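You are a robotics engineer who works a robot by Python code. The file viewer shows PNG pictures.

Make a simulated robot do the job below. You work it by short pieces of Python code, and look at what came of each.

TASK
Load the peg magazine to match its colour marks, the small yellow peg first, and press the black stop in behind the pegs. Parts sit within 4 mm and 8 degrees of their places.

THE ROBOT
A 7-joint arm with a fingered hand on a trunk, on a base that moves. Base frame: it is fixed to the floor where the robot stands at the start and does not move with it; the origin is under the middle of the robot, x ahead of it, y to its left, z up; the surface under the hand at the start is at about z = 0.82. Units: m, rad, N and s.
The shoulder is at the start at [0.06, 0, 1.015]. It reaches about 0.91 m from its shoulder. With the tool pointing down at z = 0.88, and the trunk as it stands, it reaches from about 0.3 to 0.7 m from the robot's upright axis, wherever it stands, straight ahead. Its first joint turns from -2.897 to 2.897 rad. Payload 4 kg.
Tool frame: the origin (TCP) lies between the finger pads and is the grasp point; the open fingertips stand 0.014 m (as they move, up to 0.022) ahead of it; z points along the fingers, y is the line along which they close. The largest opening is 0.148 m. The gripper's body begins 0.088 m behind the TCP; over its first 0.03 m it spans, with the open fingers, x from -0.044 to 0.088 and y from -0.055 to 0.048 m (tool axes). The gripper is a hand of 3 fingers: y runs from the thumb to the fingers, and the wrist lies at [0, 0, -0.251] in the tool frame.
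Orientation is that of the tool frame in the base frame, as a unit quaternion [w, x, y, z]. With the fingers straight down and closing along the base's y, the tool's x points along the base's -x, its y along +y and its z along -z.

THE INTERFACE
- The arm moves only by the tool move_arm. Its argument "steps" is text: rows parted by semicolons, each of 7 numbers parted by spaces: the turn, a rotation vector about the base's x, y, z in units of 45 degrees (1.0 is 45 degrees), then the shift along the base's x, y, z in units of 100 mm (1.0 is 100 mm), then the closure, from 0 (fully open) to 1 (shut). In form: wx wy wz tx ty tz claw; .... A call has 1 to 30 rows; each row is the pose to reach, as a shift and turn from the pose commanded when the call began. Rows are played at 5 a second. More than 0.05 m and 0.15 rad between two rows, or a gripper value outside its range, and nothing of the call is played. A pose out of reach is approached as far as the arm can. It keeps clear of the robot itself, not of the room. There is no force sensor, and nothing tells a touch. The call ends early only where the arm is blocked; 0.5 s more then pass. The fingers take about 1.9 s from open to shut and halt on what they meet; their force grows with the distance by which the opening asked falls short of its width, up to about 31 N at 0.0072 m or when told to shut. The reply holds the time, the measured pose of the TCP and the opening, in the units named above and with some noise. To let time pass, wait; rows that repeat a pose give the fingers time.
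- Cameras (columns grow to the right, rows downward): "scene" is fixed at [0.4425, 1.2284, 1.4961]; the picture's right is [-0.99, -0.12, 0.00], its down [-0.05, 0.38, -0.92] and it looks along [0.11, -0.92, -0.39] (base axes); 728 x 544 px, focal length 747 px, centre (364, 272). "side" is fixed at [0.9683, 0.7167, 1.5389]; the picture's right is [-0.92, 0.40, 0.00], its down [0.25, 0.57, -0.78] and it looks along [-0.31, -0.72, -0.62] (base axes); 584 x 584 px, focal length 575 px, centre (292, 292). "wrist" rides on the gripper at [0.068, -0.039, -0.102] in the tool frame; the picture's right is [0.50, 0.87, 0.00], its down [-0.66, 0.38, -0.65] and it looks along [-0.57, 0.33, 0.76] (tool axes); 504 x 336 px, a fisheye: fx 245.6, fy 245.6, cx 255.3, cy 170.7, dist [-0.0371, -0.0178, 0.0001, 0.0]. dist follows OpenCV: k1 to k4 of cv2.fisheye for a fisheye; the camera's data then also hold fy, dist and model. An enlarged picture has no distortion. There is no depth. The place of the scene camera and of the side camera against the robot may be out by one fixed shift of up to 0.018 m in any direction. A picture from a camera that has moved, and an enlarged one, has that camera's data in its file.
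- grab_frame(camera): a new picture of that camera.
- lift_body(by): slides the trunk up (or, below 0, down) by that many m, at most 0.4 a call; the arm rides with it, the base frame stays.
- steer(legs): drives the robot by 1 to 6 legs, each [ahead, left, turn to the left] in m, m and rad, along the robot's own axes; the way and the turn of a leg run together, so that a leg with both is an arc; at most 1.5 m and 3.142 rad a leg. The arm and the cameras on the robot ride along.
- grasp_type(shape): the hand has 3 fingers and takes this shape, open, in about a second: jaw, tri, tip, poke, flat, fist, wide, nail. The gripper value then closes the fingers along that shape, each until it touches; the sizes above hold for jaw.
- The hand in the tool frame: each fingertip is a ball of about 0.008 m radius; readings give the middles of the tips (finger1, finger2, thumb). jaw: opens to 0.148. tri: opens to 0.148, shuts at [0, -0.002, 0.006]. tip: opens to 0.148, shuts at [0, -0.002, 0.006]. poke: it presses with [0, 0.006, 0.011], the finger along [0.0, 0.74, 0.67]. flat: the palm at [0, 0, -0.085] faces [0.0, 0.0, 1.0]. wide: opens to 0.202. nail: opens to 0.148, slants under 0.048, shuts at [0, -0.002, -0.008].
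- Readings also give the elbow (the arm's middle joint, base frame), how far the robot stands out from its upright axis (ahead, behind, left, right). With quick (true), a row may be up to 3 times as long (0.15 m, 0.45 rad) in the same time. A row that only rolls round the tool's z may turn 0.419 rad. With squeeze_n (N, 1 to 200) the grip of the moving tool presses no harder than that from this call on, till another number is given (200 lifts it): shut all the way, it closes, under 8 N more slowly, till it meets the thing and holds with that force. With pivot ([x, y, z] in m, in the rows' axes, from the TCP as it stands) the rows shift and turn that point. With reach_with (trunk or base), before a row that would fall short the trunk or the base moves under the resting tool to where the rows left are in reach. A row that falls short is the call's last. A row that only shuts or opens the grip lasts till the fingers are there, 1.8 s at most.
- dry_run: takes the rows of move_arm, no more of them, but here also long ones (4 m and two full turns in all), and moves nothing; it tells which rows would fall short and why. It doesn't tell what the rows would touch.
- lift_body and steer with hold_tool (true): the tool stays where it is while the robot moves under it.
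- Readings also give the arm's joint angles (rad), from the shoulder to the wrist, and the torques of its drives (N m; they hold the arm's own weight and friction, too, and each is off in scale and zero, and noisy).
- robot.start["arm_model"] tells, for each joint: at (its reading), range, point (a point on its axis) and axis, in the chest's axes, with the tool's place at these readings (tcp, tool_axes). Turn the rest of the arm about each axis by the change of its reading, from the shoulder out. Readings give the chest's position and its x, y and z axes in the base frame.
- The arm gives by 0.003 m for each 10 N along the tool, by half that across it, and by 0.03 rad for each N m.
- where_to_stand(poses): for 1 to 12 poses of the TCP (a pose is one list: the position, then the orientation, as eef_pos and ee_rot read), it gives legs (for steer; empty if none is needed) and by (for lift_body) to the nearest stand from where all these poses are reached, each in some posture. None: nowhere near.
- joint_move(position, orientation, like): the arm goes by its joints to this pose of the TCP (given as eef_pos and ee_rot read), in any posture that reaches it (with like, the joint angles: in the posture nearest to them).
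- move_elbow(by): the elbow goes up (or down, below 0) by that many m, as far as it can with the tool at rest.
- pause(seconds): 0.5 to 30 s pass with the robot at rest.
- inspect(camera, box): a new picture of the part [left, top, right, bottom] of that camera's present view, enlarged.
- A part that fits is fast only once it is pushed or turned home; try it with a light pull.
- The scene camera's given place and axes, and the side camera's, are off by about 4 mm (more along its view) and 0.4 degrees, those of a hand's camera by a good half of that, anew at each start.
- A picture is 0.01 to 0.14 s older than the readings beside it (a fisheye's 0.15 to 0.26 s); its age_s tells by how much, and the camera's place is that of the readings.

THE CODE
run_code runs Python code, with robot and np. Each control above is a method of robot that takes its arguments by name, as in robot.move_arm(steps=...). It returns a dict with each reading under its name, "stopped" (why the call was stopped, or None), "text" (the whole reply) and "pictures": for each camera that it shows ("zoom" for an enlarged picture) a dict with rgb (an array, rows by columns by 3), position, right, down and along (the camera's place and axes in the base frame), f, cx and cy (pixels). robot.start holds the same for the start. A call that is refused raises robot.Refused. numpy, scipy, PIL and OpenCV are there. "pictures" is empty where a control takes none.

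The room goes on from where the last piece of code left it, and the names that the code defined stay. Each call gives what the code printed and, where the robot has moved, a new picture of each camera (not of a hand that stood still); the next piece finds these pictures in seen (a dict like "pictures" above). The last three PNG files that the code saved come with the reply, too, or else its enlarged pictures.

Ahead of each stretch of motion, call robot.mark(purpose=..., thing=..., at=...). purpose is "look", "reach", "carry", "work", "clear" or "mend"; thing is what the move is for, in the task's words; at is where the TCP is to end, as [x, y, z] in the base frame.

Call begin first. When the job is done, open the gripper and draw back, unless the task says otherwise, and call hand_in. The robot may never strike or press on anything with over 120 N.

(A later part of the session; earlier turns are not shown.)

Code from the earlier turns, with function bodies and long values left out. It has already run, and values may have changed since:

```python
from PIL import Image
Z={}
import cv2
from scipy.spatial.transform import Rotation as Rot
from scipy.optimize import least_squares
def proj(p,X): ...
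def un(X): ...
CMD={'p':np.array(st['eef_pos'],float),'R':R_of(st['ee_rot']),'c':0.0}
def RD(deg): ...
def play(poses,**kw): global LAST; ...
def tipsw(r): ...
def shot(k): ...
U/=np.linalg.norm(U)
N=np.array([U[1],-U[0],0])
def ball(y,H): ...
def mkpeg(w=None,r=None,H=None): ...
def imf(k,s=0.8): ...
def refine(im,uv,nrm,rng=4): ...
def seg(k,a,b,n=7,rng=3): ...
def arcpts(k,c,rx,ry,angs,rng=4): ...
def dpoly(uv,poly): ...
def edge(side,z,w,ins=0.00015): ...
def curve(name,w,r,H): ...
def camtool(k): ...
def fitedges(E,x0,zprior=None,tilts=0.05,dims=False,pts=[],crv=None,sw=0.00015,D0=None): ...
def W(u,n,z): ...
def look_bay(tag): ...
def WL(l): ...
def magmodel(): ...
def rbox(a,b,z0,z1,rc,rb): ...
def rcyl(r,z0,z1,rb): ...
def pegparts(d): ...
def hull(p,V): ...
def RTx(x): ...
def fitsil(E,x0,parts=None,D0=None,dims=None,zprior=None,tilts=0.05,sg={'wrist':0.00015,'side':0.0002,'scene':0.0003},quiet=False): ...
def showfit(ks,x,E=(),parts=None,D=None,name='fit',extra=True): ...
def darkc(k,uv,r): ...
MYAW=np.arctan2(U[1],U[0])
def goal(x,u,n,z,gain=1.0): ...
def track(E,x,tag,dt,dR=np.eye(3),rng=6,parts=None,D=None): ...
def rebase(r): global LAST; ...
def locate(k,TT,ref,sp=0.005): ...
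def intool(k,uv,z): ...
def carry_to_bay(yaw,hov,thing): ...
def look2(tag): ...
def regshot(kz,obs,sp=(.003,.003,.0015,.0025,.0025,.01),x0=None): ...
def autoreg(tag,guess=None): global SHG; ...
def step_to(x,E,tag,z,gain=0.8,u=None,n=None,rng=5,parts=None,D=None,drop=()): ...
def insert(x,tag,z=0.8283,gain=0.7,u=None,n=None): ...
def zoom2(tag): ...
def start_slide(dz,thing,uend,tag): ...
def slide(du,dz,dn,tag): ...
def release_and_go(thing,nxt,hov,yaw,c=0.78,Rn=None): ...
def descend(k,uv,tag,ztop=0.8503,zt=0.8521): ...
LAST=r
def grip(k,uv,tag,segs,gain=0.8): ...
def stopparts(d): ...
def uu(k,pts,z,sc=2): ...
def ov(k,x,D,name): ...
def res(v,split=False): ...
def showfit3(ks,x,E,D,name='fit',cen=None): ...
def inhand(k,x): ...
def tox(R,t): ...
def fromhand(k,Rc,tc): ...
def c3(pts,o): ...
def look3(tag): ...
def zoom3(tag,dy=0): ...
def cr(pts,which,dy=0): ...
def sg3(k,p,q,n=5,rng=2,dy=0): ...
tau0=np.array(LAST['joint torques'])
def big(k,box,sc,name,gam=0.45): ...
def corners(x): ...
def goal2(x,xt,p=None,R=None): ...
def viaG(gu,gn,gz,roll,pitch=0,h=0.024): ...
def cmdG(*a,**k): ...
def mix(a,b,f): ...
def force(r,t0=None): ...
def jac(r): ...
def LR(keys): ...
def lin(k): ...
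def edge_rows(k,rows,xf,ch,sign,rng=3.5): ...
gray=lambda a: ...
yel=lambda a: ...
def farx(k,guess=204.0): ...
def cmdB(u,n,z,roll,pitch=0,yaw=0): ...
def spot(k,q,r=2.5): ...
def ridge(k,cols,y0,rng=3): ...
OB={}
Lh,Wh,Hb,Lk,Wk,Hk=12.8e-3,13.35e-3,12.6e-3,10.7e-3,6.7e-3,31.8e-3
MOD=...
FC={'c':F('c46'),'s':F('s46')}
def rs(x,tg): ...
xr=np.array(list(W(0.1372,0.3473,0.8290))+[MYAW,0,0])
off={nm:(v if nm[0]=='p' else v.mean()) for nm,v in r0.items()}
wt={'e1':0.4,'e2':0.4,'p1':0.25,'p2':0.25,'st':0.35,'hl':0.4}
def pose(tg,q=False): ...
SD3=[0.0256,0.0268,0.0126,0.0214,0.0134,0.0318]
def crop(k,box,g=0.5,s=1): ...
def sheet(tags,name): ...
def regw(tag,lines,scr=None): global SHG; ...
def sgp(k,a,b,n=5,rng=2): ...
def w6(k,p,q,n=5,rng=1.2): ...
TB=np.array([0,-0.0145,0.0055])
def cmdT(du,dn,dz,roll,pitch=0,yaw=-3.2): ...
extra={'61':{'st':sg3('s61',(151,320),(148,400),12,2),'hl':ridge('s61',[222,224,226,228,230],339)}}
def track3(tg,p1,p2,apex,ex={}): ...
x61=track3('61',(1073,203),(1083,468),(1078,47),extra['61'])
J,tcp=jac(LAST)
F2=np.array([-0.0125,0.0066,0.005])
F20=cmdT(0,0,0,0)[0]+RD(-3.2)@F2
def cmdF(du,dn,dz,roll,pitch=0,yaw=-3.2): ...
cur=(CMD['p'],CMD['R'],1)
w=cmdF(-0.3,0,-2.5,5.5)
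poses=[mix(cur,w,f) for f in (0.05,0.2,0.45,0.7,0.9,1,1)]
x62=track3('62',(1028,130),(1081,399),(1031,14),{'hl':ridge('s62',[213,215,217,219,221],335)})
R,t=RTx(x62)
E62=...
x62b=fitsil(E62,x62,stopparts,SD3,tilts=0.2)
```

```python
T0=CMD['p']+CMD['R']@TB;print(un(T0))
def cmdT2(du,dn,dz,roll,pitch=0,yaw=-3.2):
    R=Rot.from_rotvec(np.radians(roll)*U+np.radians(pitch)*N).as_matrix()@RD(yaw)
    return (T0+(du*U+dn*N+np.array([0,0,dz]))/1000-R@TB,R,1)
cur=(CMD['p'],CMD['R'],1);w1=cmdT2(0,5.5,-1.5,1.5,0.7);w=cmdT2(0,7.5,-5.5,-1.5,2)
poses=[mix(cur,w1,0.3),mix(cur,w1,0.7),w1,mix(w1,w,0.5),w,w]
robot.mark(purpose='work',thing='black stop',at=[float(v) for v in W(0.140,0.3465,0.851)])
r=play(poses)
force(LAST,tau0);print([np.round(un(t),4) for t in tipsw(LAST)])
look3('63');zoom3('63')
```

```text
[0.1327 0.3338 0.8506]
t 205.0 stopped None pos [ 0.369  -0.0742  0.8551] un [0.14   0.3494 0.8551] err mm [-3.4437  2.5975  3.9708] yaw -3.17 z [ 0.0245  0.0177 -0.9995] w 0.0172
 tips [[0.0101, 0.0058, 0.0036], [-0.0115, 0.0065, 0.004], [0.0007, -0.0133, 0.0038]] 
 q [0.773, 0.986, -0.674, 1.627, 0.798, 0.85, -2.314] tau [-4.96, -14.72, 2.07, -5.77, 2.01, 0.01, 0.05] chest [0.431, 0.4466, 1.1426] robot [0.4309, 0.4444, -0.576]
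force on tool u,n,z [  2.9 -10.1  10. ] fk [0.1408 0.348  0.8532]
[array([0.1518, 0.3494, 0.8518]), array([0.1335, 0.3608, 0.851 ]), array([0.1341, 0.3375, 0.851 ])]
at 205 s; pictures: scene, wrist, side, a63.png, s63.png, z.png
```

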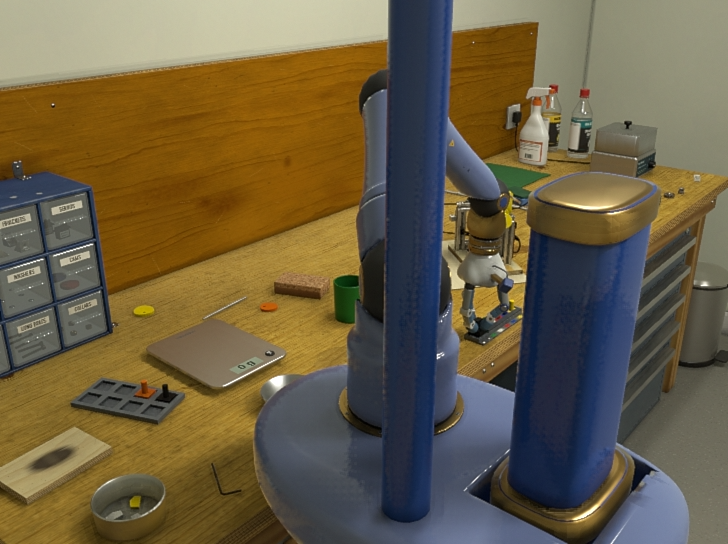

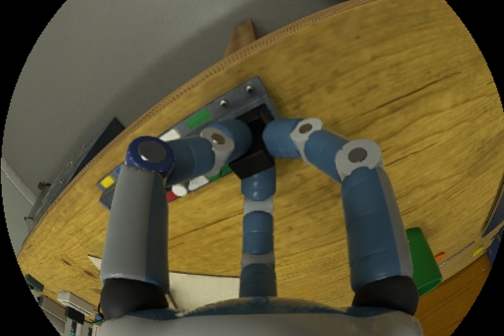

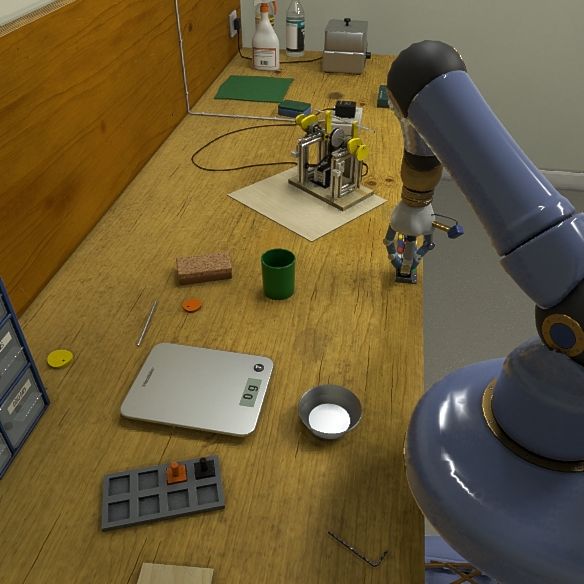

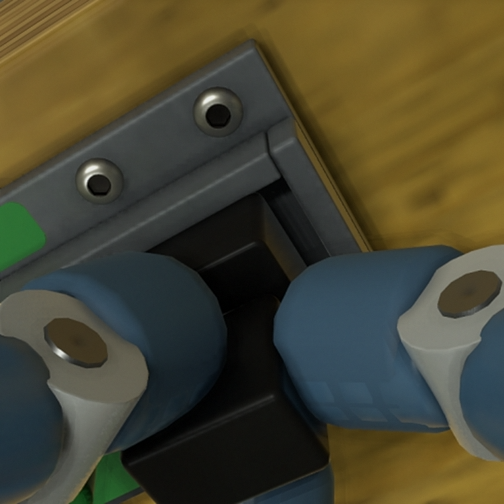

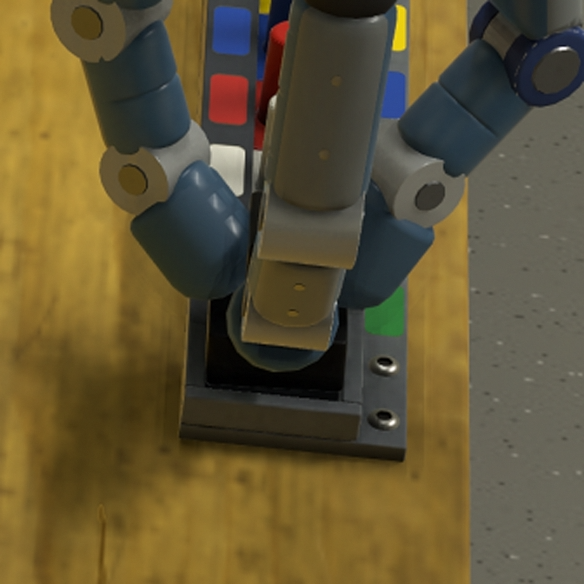

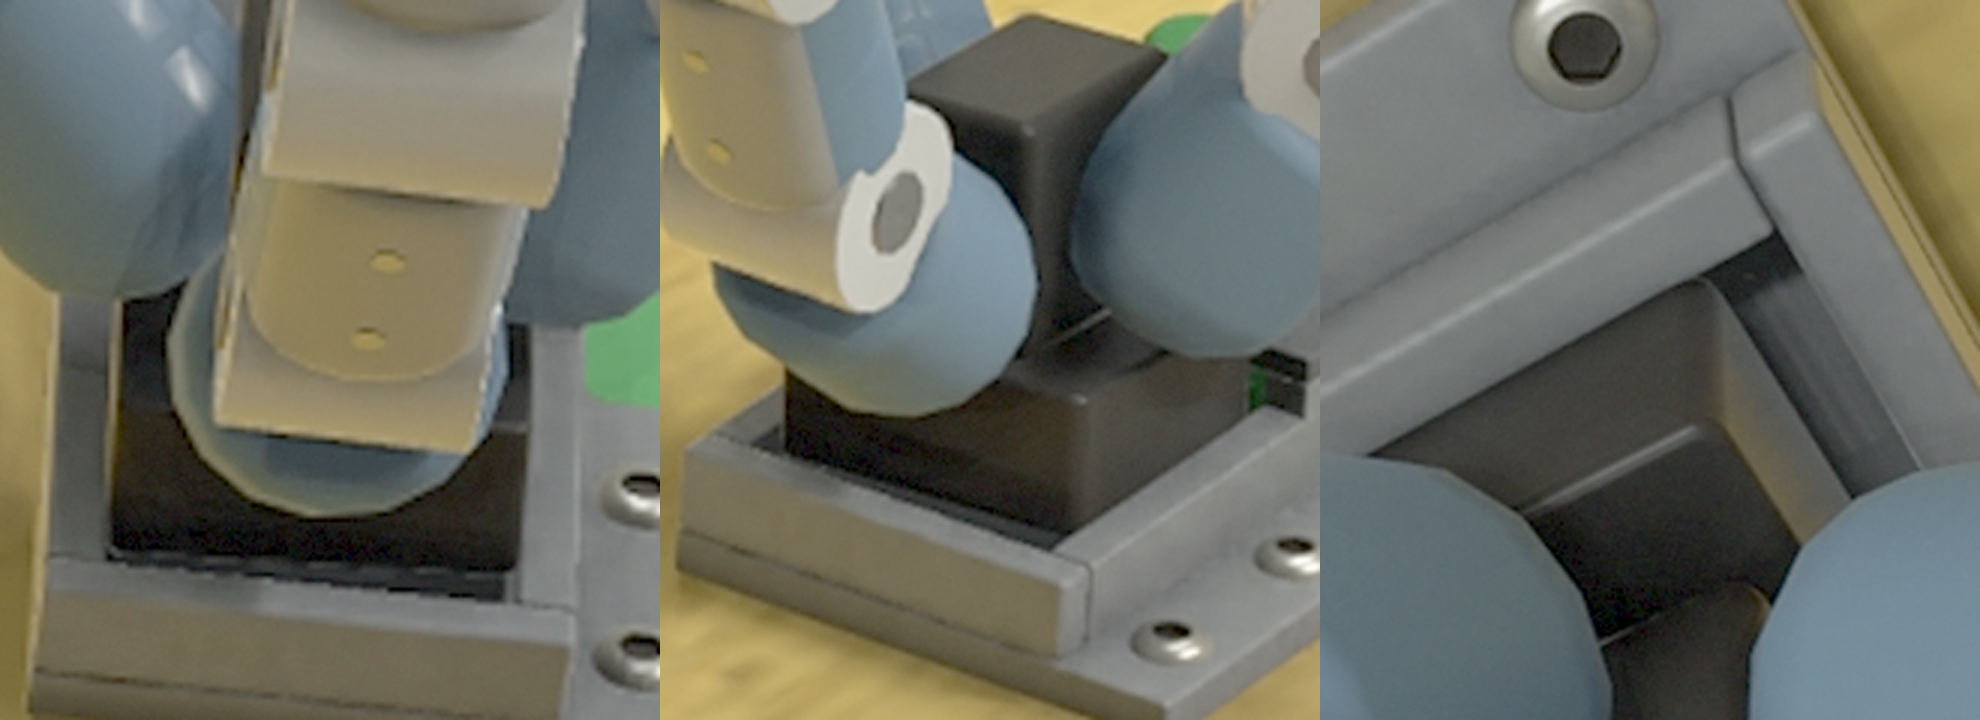

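```python
cur=(CMD['p'],CMD['R'],1);w1=cmdT2(0,8.5,-9.5,-8,4);w=cmdT2(0,11,-15,-12,5)
poses=[mix(cur,w1,0.25),mix(cur,w1,0.65),w1,mix(w1,w,0.5),mix(w1,w,0.85),w,w]
robot.mark(purpose='work',thing='black stop',at=[float(v) for v in W(0.140,0.3455,0.851)])
r=play(poses)
force(LAST,tau0);print([np.round(un(t),4) for t in tipsw(LAST)])
look3('64');zoom3('64')
```

```text
t 206.5 stopped None pos [ 0.3666 -0.0727  0.8515] un [0.14   0.3465 0.8515] err mm [-7.431   5.6333  7.3535] yaw -2.92 z [ 0.2002 -0.0406 -0.9789] w 0.0195
 tips [[0.0096, 0.008, 0.0048], [-0.0107, 0.0098, 0.0047], [-0.0002, -0.0104, 0.0011]] 
 q [0.942, 0.96, -0.555, 1.625, 0.892, 0.892, -2.478] tau [-8.61, -10.34, 7.6, -5.39, 3.32, 0.0, -0.07] chest [0.4298, 0.4476, 1.1441] robot [0.4309, 0.4445, -0.576]
force on tool u,n,z [  4.8 -19.5  22.6] fk [0.1404 0.3462 0.8525]
[array([0.1526, 0.3494, 0.8481]), array([0.1359, 0.3611, 0.8492]), array([0.1348, 0.338 , 0.8483])]
at 207 s; pictures: scene, wrist, side, a64.png, s64.png, z.png
```

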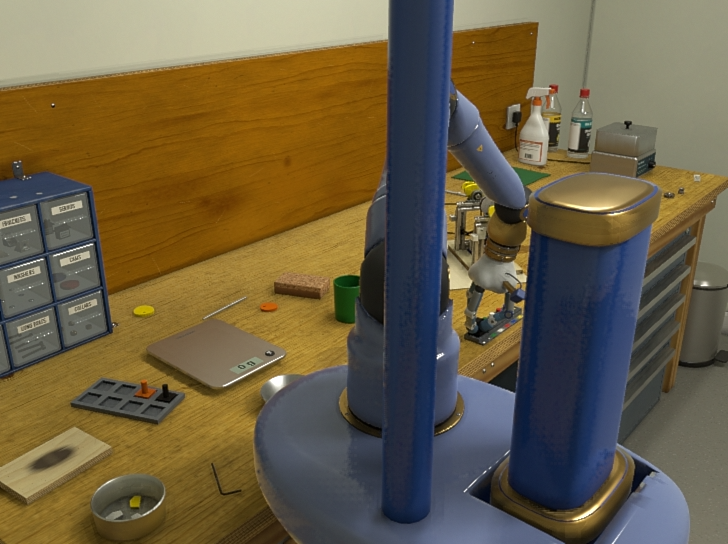

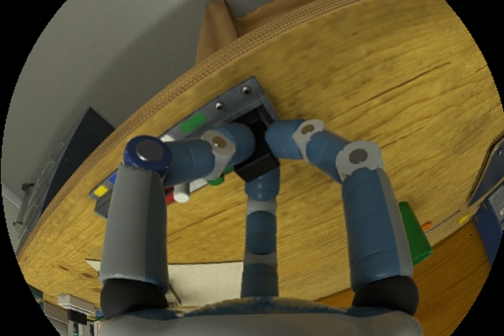

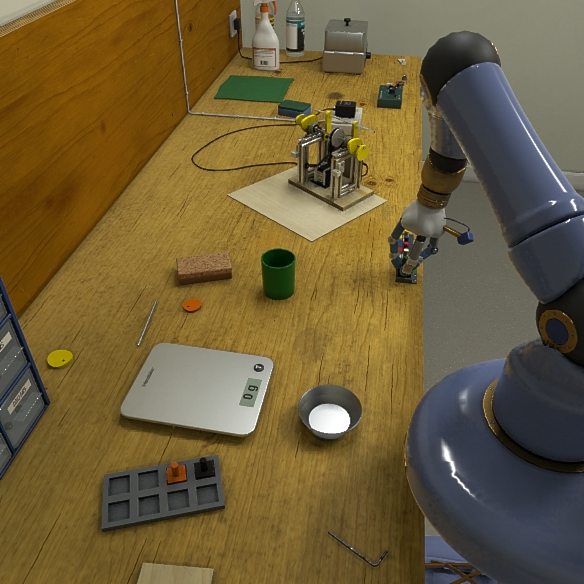

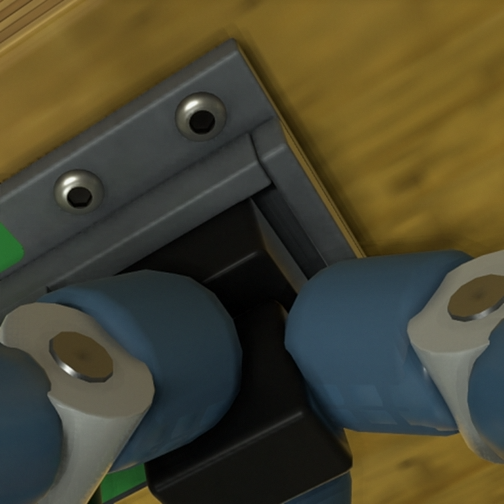

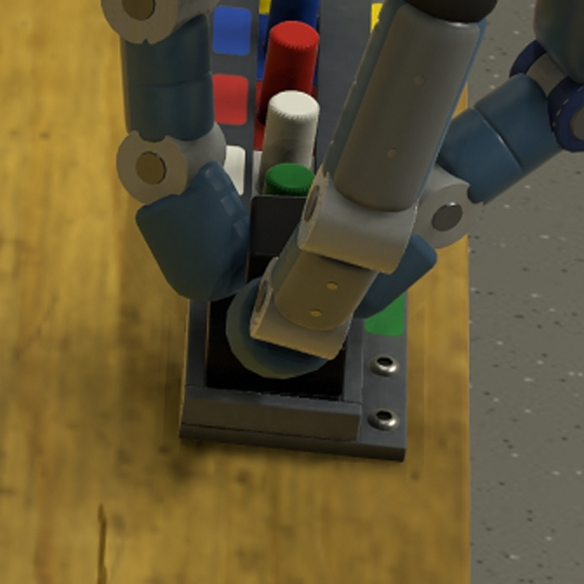

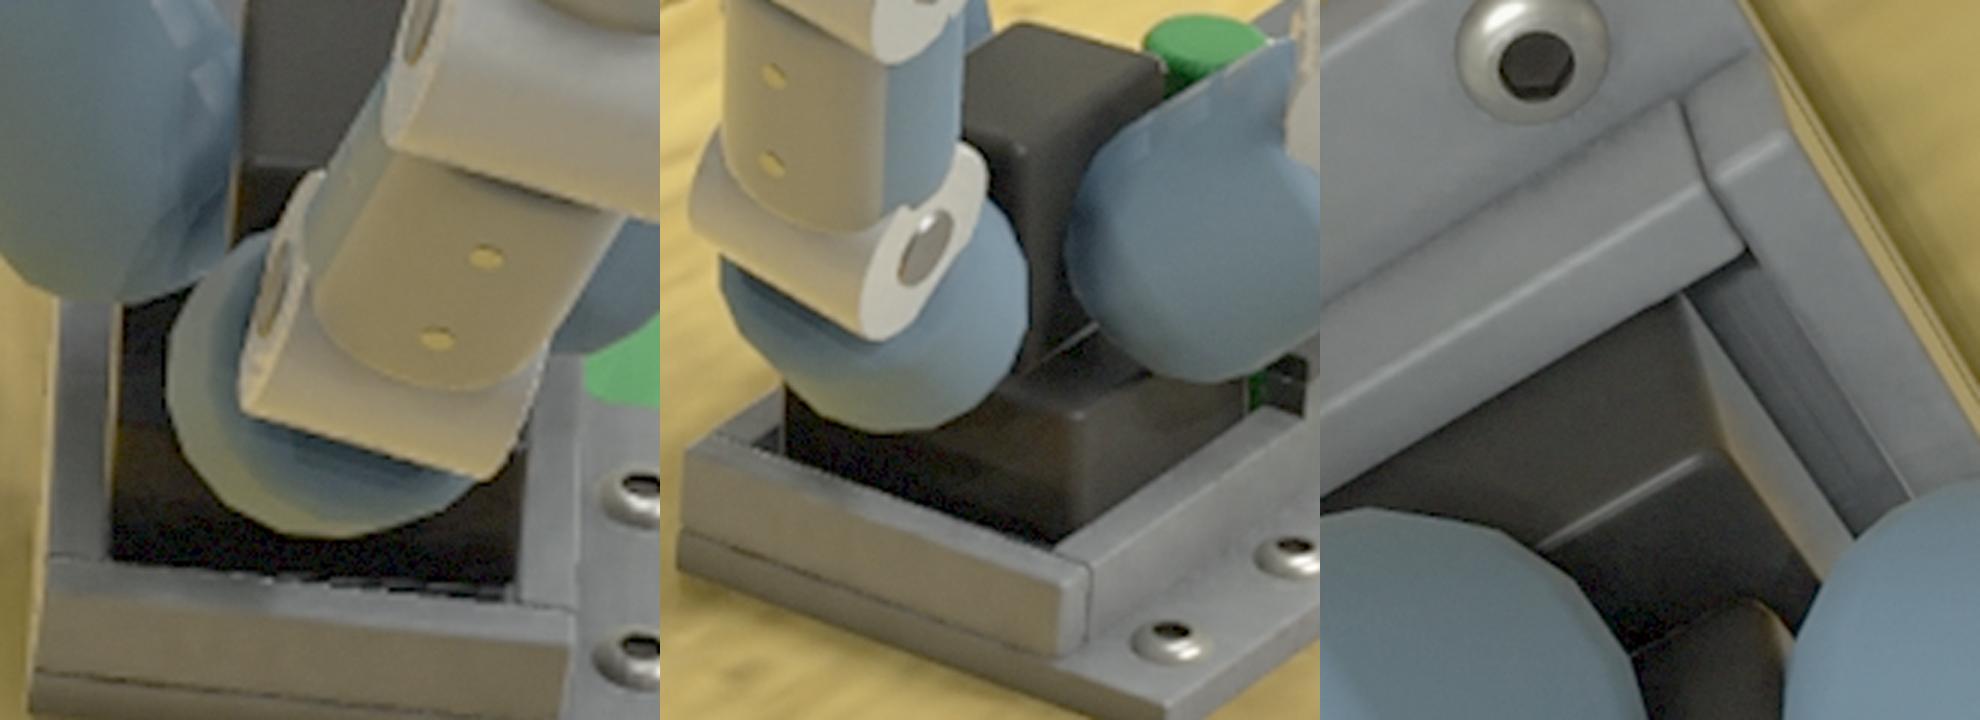

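```python
def corners_z(x):
    R,t=RTx(x);cc=un(t+R@[0,0,0.002])*1000
    cz=[(t+R@np.array([sx*Lh,sy*Wh,0]))[2]*1000 for sy in (-1,1) for sx in (-1,1)]
    print('u %.2f n(at rim) %.2f'%(cc[0],cc[1]),'yaw %.2f roll %.2f pitch %.2f'%(np.degrees(x[3]-MYAW),*np.degrees(x[4:6])),'far z f/r %.2f %.2f near %.2f %.2f'%tuple(cz))
E64=[('c64','b',sg3('c64',(784,395),(785,445))),('c64','b',sg3('c64',(1248,385),(1247,410),3)),
('s64','b',sg3('s64',(330,578),(490,587),6,1.5)),('s64','b',sg3('s64',(527,470),(521,570))),('s64','b',sg3('s64',(118,330),(109,540))),
('c64','s',sg3('c64',(970,52),(1008,27),4)),('c64','s',sg3('c64',(1040,24),(1135,49))),('s64','s',seg('s64',(258,196),(300,198),6,2))]
x64=fitsil(E64,x62b,stopparts,SD3,tilts=0.2);corners_z(x62b);corners_z(x64)
showfit3(['s64','c64'],x64,E64,SD3)
x64t=track3('64',(1018,147),(1078,415),(1022,22),{'st':sg3('s64',(124,320),(120,420),12,2)})
```

```text
un mm [135.9854 346.8258 827.767 ] yaw-mag 0.05 tilt about u,n [4.3122 0.3777] dims [] rms 0.52
  res [('c64', 'b', -0.0, 0.07), ('c64', 'b', 0.04, 0.17), ('s64', 'b', 0.03, 0.16), ('s64', 'b', 0.05, 0.02), ('s64', 'b', 0.05, 0.06), ('c64', 's', 0.03, 0.07), ('c64', 's', -0.03, 0.06), ('s64', 's', 0.03, 0.16)]
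u 136.27 n(at rim) 346.89 yaw -0.26 roll 3.74 pitch 4.18 far z f/r 826.85 828.70 near 828.60 830.45
u 135.97 n(at rim) 346.98 yaw 0.05 roll 4.31 pitch 0.38 far z f/r 826.68 826.85 near 828.69 828.86
64 u 136.73 n(at rim) 346.79 yaw -0.22 roll 3.84 pitch 0.05 far z f/r 827.34 827.35 near 829.13 829.14 rms 2.02
at 207 s; pictures: fit.png, tr.png
```

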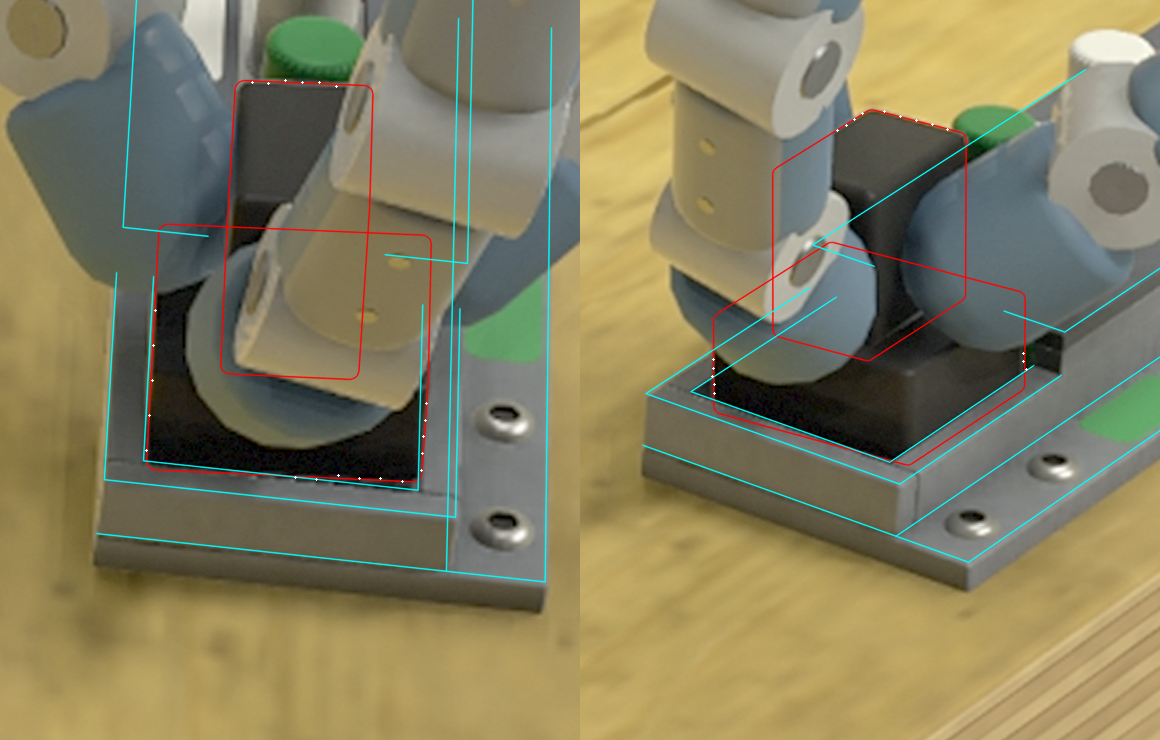

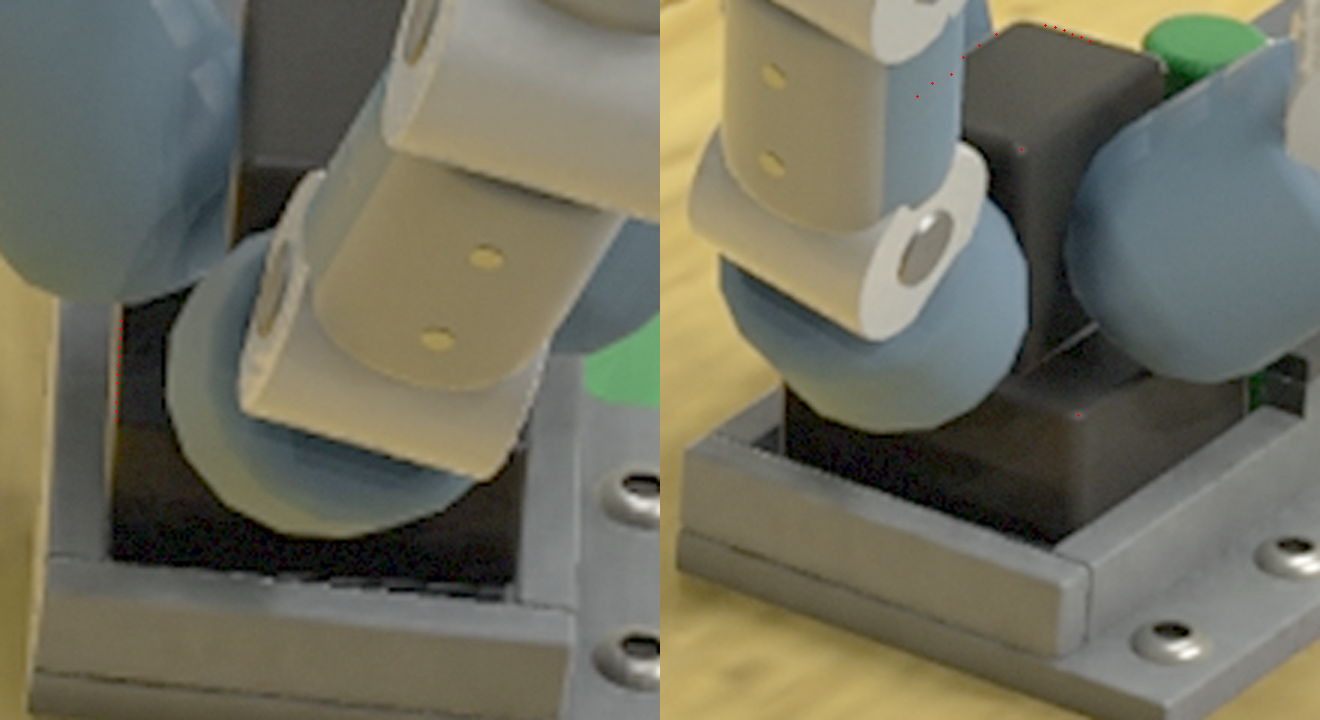

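```python
cur=(CMD['p'],CMD['R'],1);w=cmdT2(1.0,14.5,-27,-12,5)
poses=[mix(cur,w,f) for f in (0.2,0.45,0.7,0.9,1,1,1)]
robot.mark(purpose='work',thing='black stop',at=[float(v) for v in W(0.140,0.3455,0.847)])
r=play(poses)
force(LAST,tau0);print([np.round(un(t),4) for t in tipsw(LAST)])
look3('65');zoom3('65')
```

```text
time_s: 208.2
eef_pos: [0.3639, -0.0733, 0.853]
ee_rot: [0.076, 0.725, 0.683, 0.058]
grip_width: 0.0175
shape: jaw
fingertips: [[0.0096, 0.008, 0.0048], [-0.0111, 0.0101, 0.0054], [0.0005, -0.0091, 0.001]]
joint angles: [0.92, 0.965, -0.588, 1.621, 0.894, 0.906, -2.466]
joint torques: [-2.4, -15.47, 0.87, -5.88, 1.75, -1.0, -0.12]
elbow: [0.4835, 0.1149, 1.3108]
joints allow a turn about the tool's z of: [5.585, -1.92]
trunk travel left (down, up): [-0.579, 0.011]
robot x, y, heading: [0.4313, 0.4442, -0.574]
stands out: [0.292, 0.326, 0.325, 0.545]
chest position: [0.4313, 0.4457, 1.1422]
chest axes: [[0.841, -0.5411, 0.0012], [0.5411, 0.841, -0.0011], [-0.0004, 0.0015, 1.0]]
stopped in row 7: the arm was blocked; the commanded pose is now the measured one
t 208.2 stopped stopped in row 7: the arm was blocked; the commanded pose is now the measured one pos [ 0.3639 -0.0733  0.853 ] un [0.138  0.3446 0.853 ] err mm [-13.607    6.1138  20.8535] yaw -3.31 z [ 0.1877 -0.0309 -0.9817] w 0.0175
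 tips [[0.0096, 0.008, 0.0048], [-0.0111, 0.0101, 0.0054], [0.0005, -0.0091, 0.001]] 
 q [0.92, 0.965, -0.588, 1.621, 0.894, 0.906, -2.466] tau [-2.4, -15.47, 0.87, -5.88, 1.75, -1.0, -0.12] chest [0.4313, 0.4457, 1.1422] robot [0.4313, 0.4442, -0.574]
force on tool u,n,z [ 5.9 -7.7  8.7] fk [0.1386 0.3458 0.853 ]
[array([0.1506, 0.3475, 0.8496]), array([0.1337, 0.3596, 0.8498]), array([0.1341, 0.3368, 0.8503])]
at 208 s; pictures: scene, wrist, side, a65.png, s65.png, z.png
```

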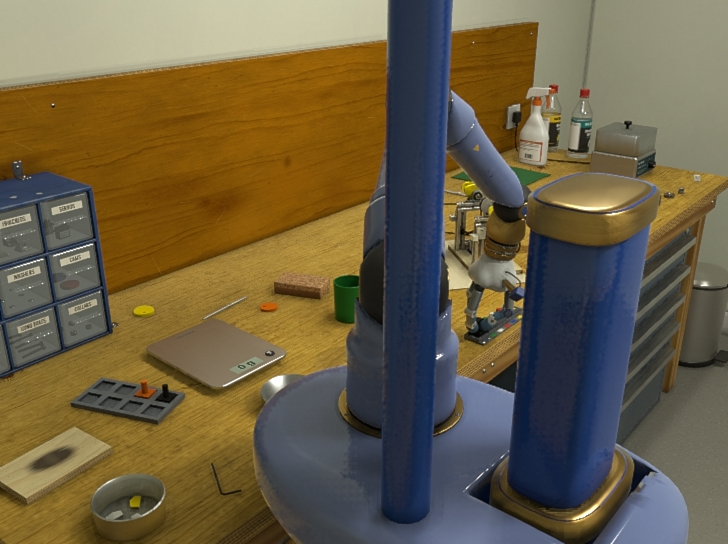

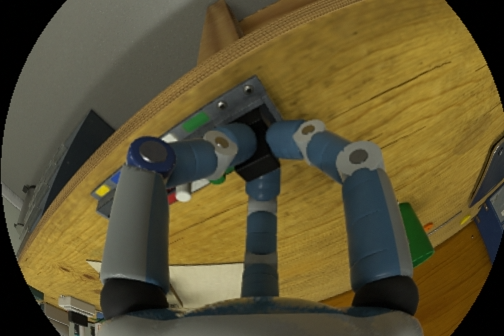

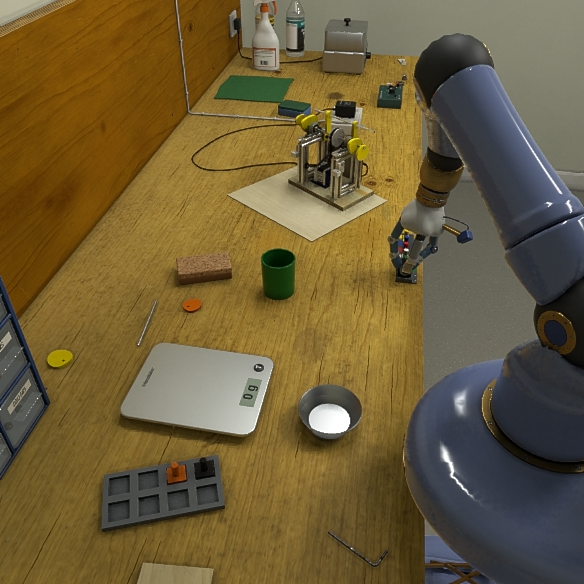

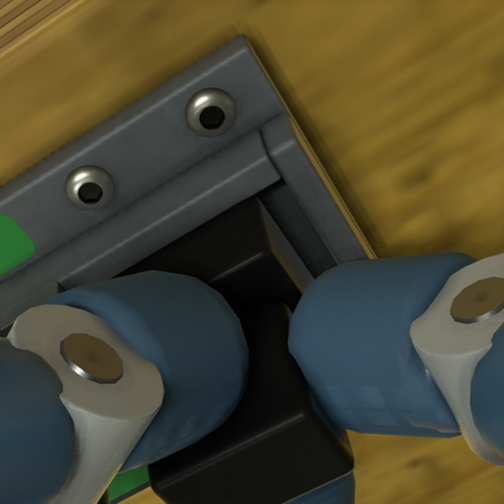

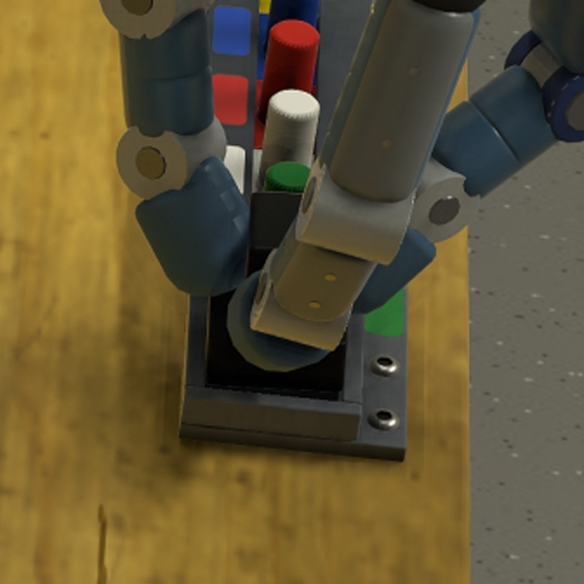

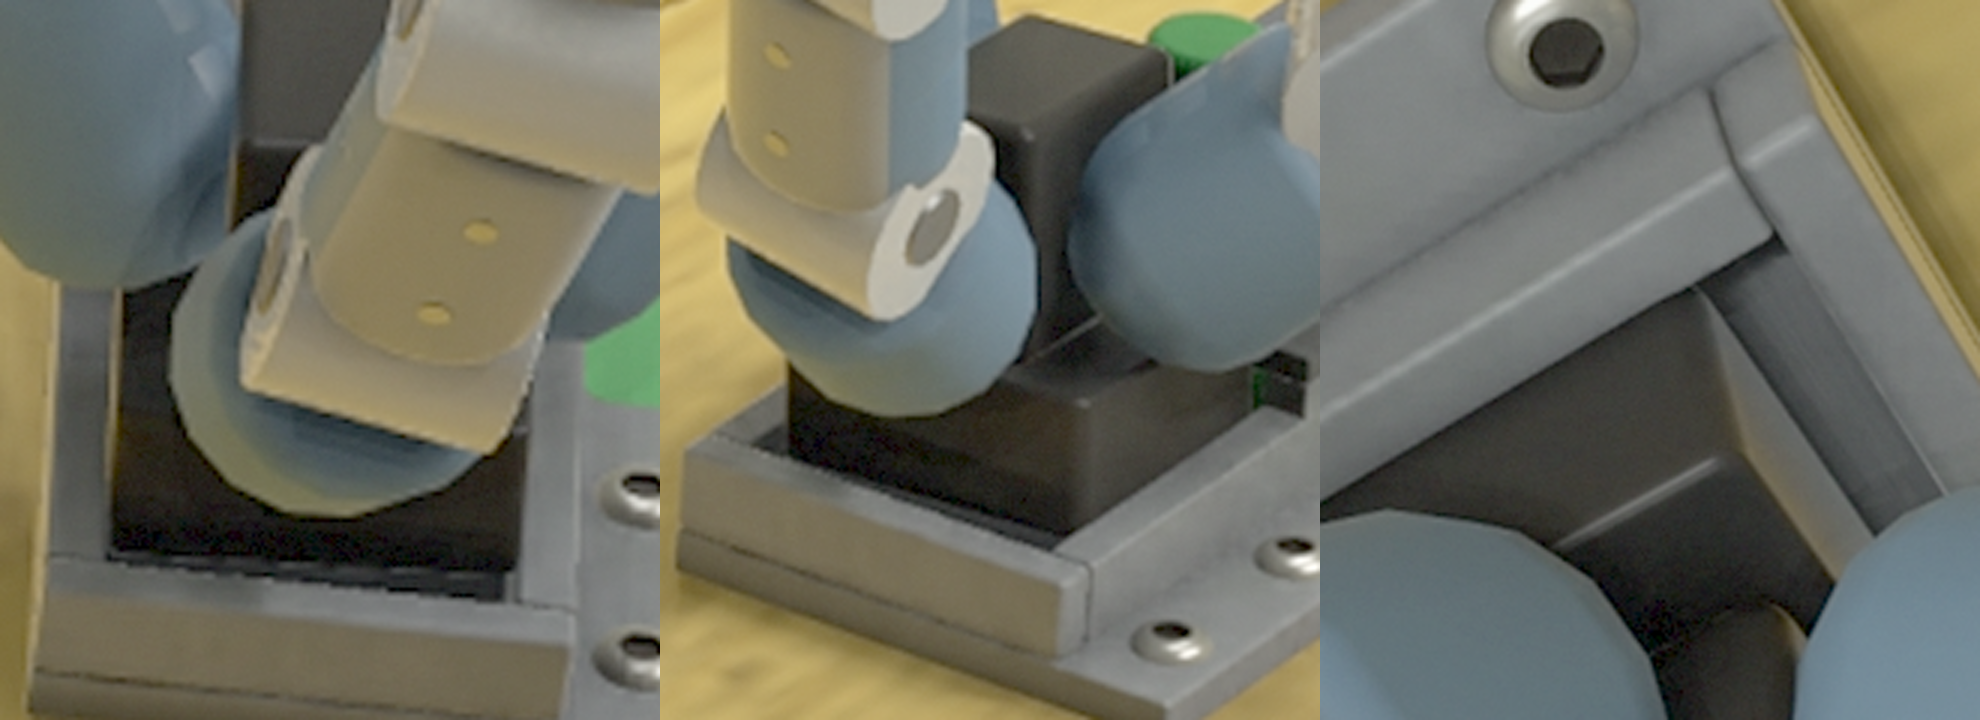

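```python
rebase(LAST)
rows=np.arange(356,386)
for tg in ['62','63','64','65']:
    k='s'+tg
    xr_=edge_rows(k,rows,lambda y:170+(526-(y*3-600-470)*0.06+0.5)/3-0.5,gray,1,3)
    xl_=edge_rows(k,np.arange(345,380),lambda y:170+(113-(y*3-600-470)*0.04+0.5)/3-0.5,gray,-1,2)
    c=np.polyfit(rows-385,xr_,1);c2=np.polyfit(np.arange(345,380)-380,xl_,1)
    print(tg,'near edge at row 385: %.2f slope %.4f sd %.2f'%(c[1],c[0],np.std(xr_-np.polyval(c,rows-385))),' far edge at row 380: %.2f slope %.4f sd %.2f'%(c2[1],c2[0],np.std(xl_-np.polyval(c2,np.arange(345,380)-380))))
LR(['s62','s63','s64','s65'])
```

```text
t 208.2 stopped stopped in row 7: the arm was blocked; the commanded pose is now the measured one pos [ 0.3639 -0.0733  0.853 ] un [0.138  0.3446 0.853 ] err mm [0. 0. 0.] yaw -3.31 z [ 0.1877 -0.0309 -0.9817] w 0.0175
 tips [[0.0096, 0.008, 0.0048], [-0.0111, 0.0101, 0.0054], [0.0005, -0.0091, 0.001]] 
 q [0.92, 0.965, -0.588, 1.621, 0.894, 0.906, -2.466] tau [-2.4, -15.47, 0.87, -5.88, 1.75, -1.0, -0.12] chest [0.4313, 0.4457, 1.1422] robot [0.4313, 0.4442, -0.574]
62 near edge at row 385: 344.32 slope -0.0863 sd 0.12  far edge at row 380: 205.69 slope -0.0660 sd 0.27
63 near edge at row 385: 343.78 slope -0.0714 sd 0.14  far edge at row 380: 205.22 slope -0.0536 sd 0.18
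64 near edge at row 385: 343.68 slope -0.0700 sd 0.14  far edge at row 380: 205.06 slope -0.0618 sd 0.16
65 near edge at row 385: 343.85 slope -0.0667 sd 0.12  far edge at row 380: 205.22 slope -0.0532 sd 0.13
at 208 s; pictures: L.png
```

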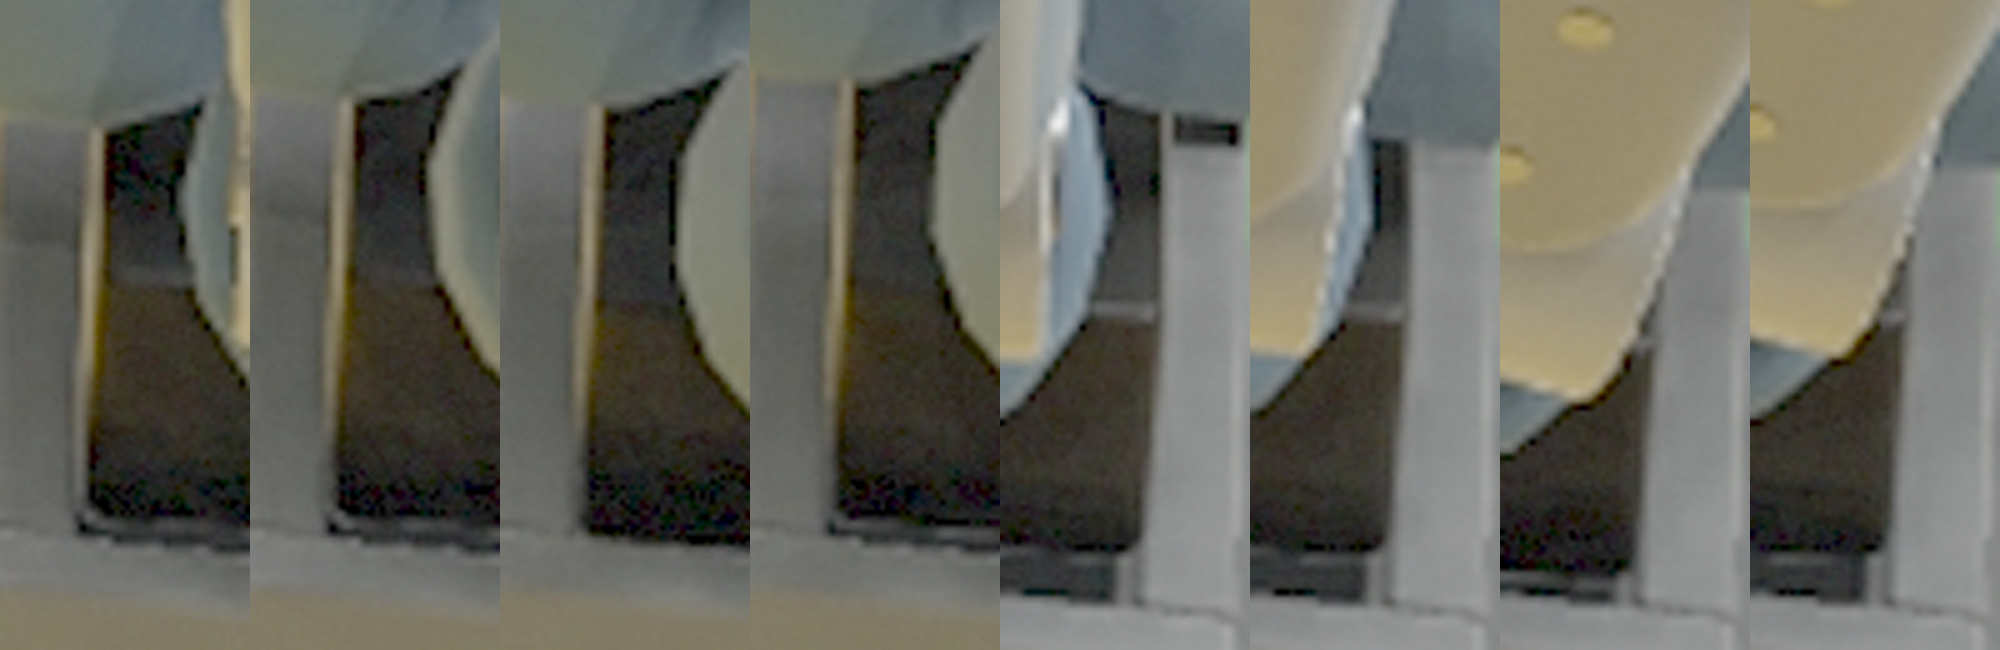

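```python
def tile(keys,name,g=0.55,s=560):
    ims=[]
    for k in keys:
        a=np.asarray(Z[k]['rgb']);a=(255*(a/255.)**g).astype(np.uint8);h,w=a.shape[:2];f=s/max(h,w);a=cv2.resize(a,(int(w*f),int(h*f)),interpolation=cv2.INTER_CUBIC)
        b=np.zeros((s,s,3),np.uint8);b[:a.shape[0],:a.shape[1]]=a;cv2.putText(b,k,(4,20),0,0.7,(255,0,0),2);ims.append(b)
    while len(ims)%3: ims.append(np.zeros((s,s,3),np.uint8))
    Image.fromarray(np.vstack([np.hstack(ims[i:i+3]) for i in range(0,len(ims),3)])).save(name)
tile(['stop','stop2','stw','st1','st2','yel'],'T1.png');tile(['mag','mag2','magw','ms','yel2','yelw'],'T2.png');tile(['s_scene','s_side','s_wrist','tray','tin','base'],'T3.png')
```

```text
at 208 s; pictures: T1.png, T2.png, T3.png
```

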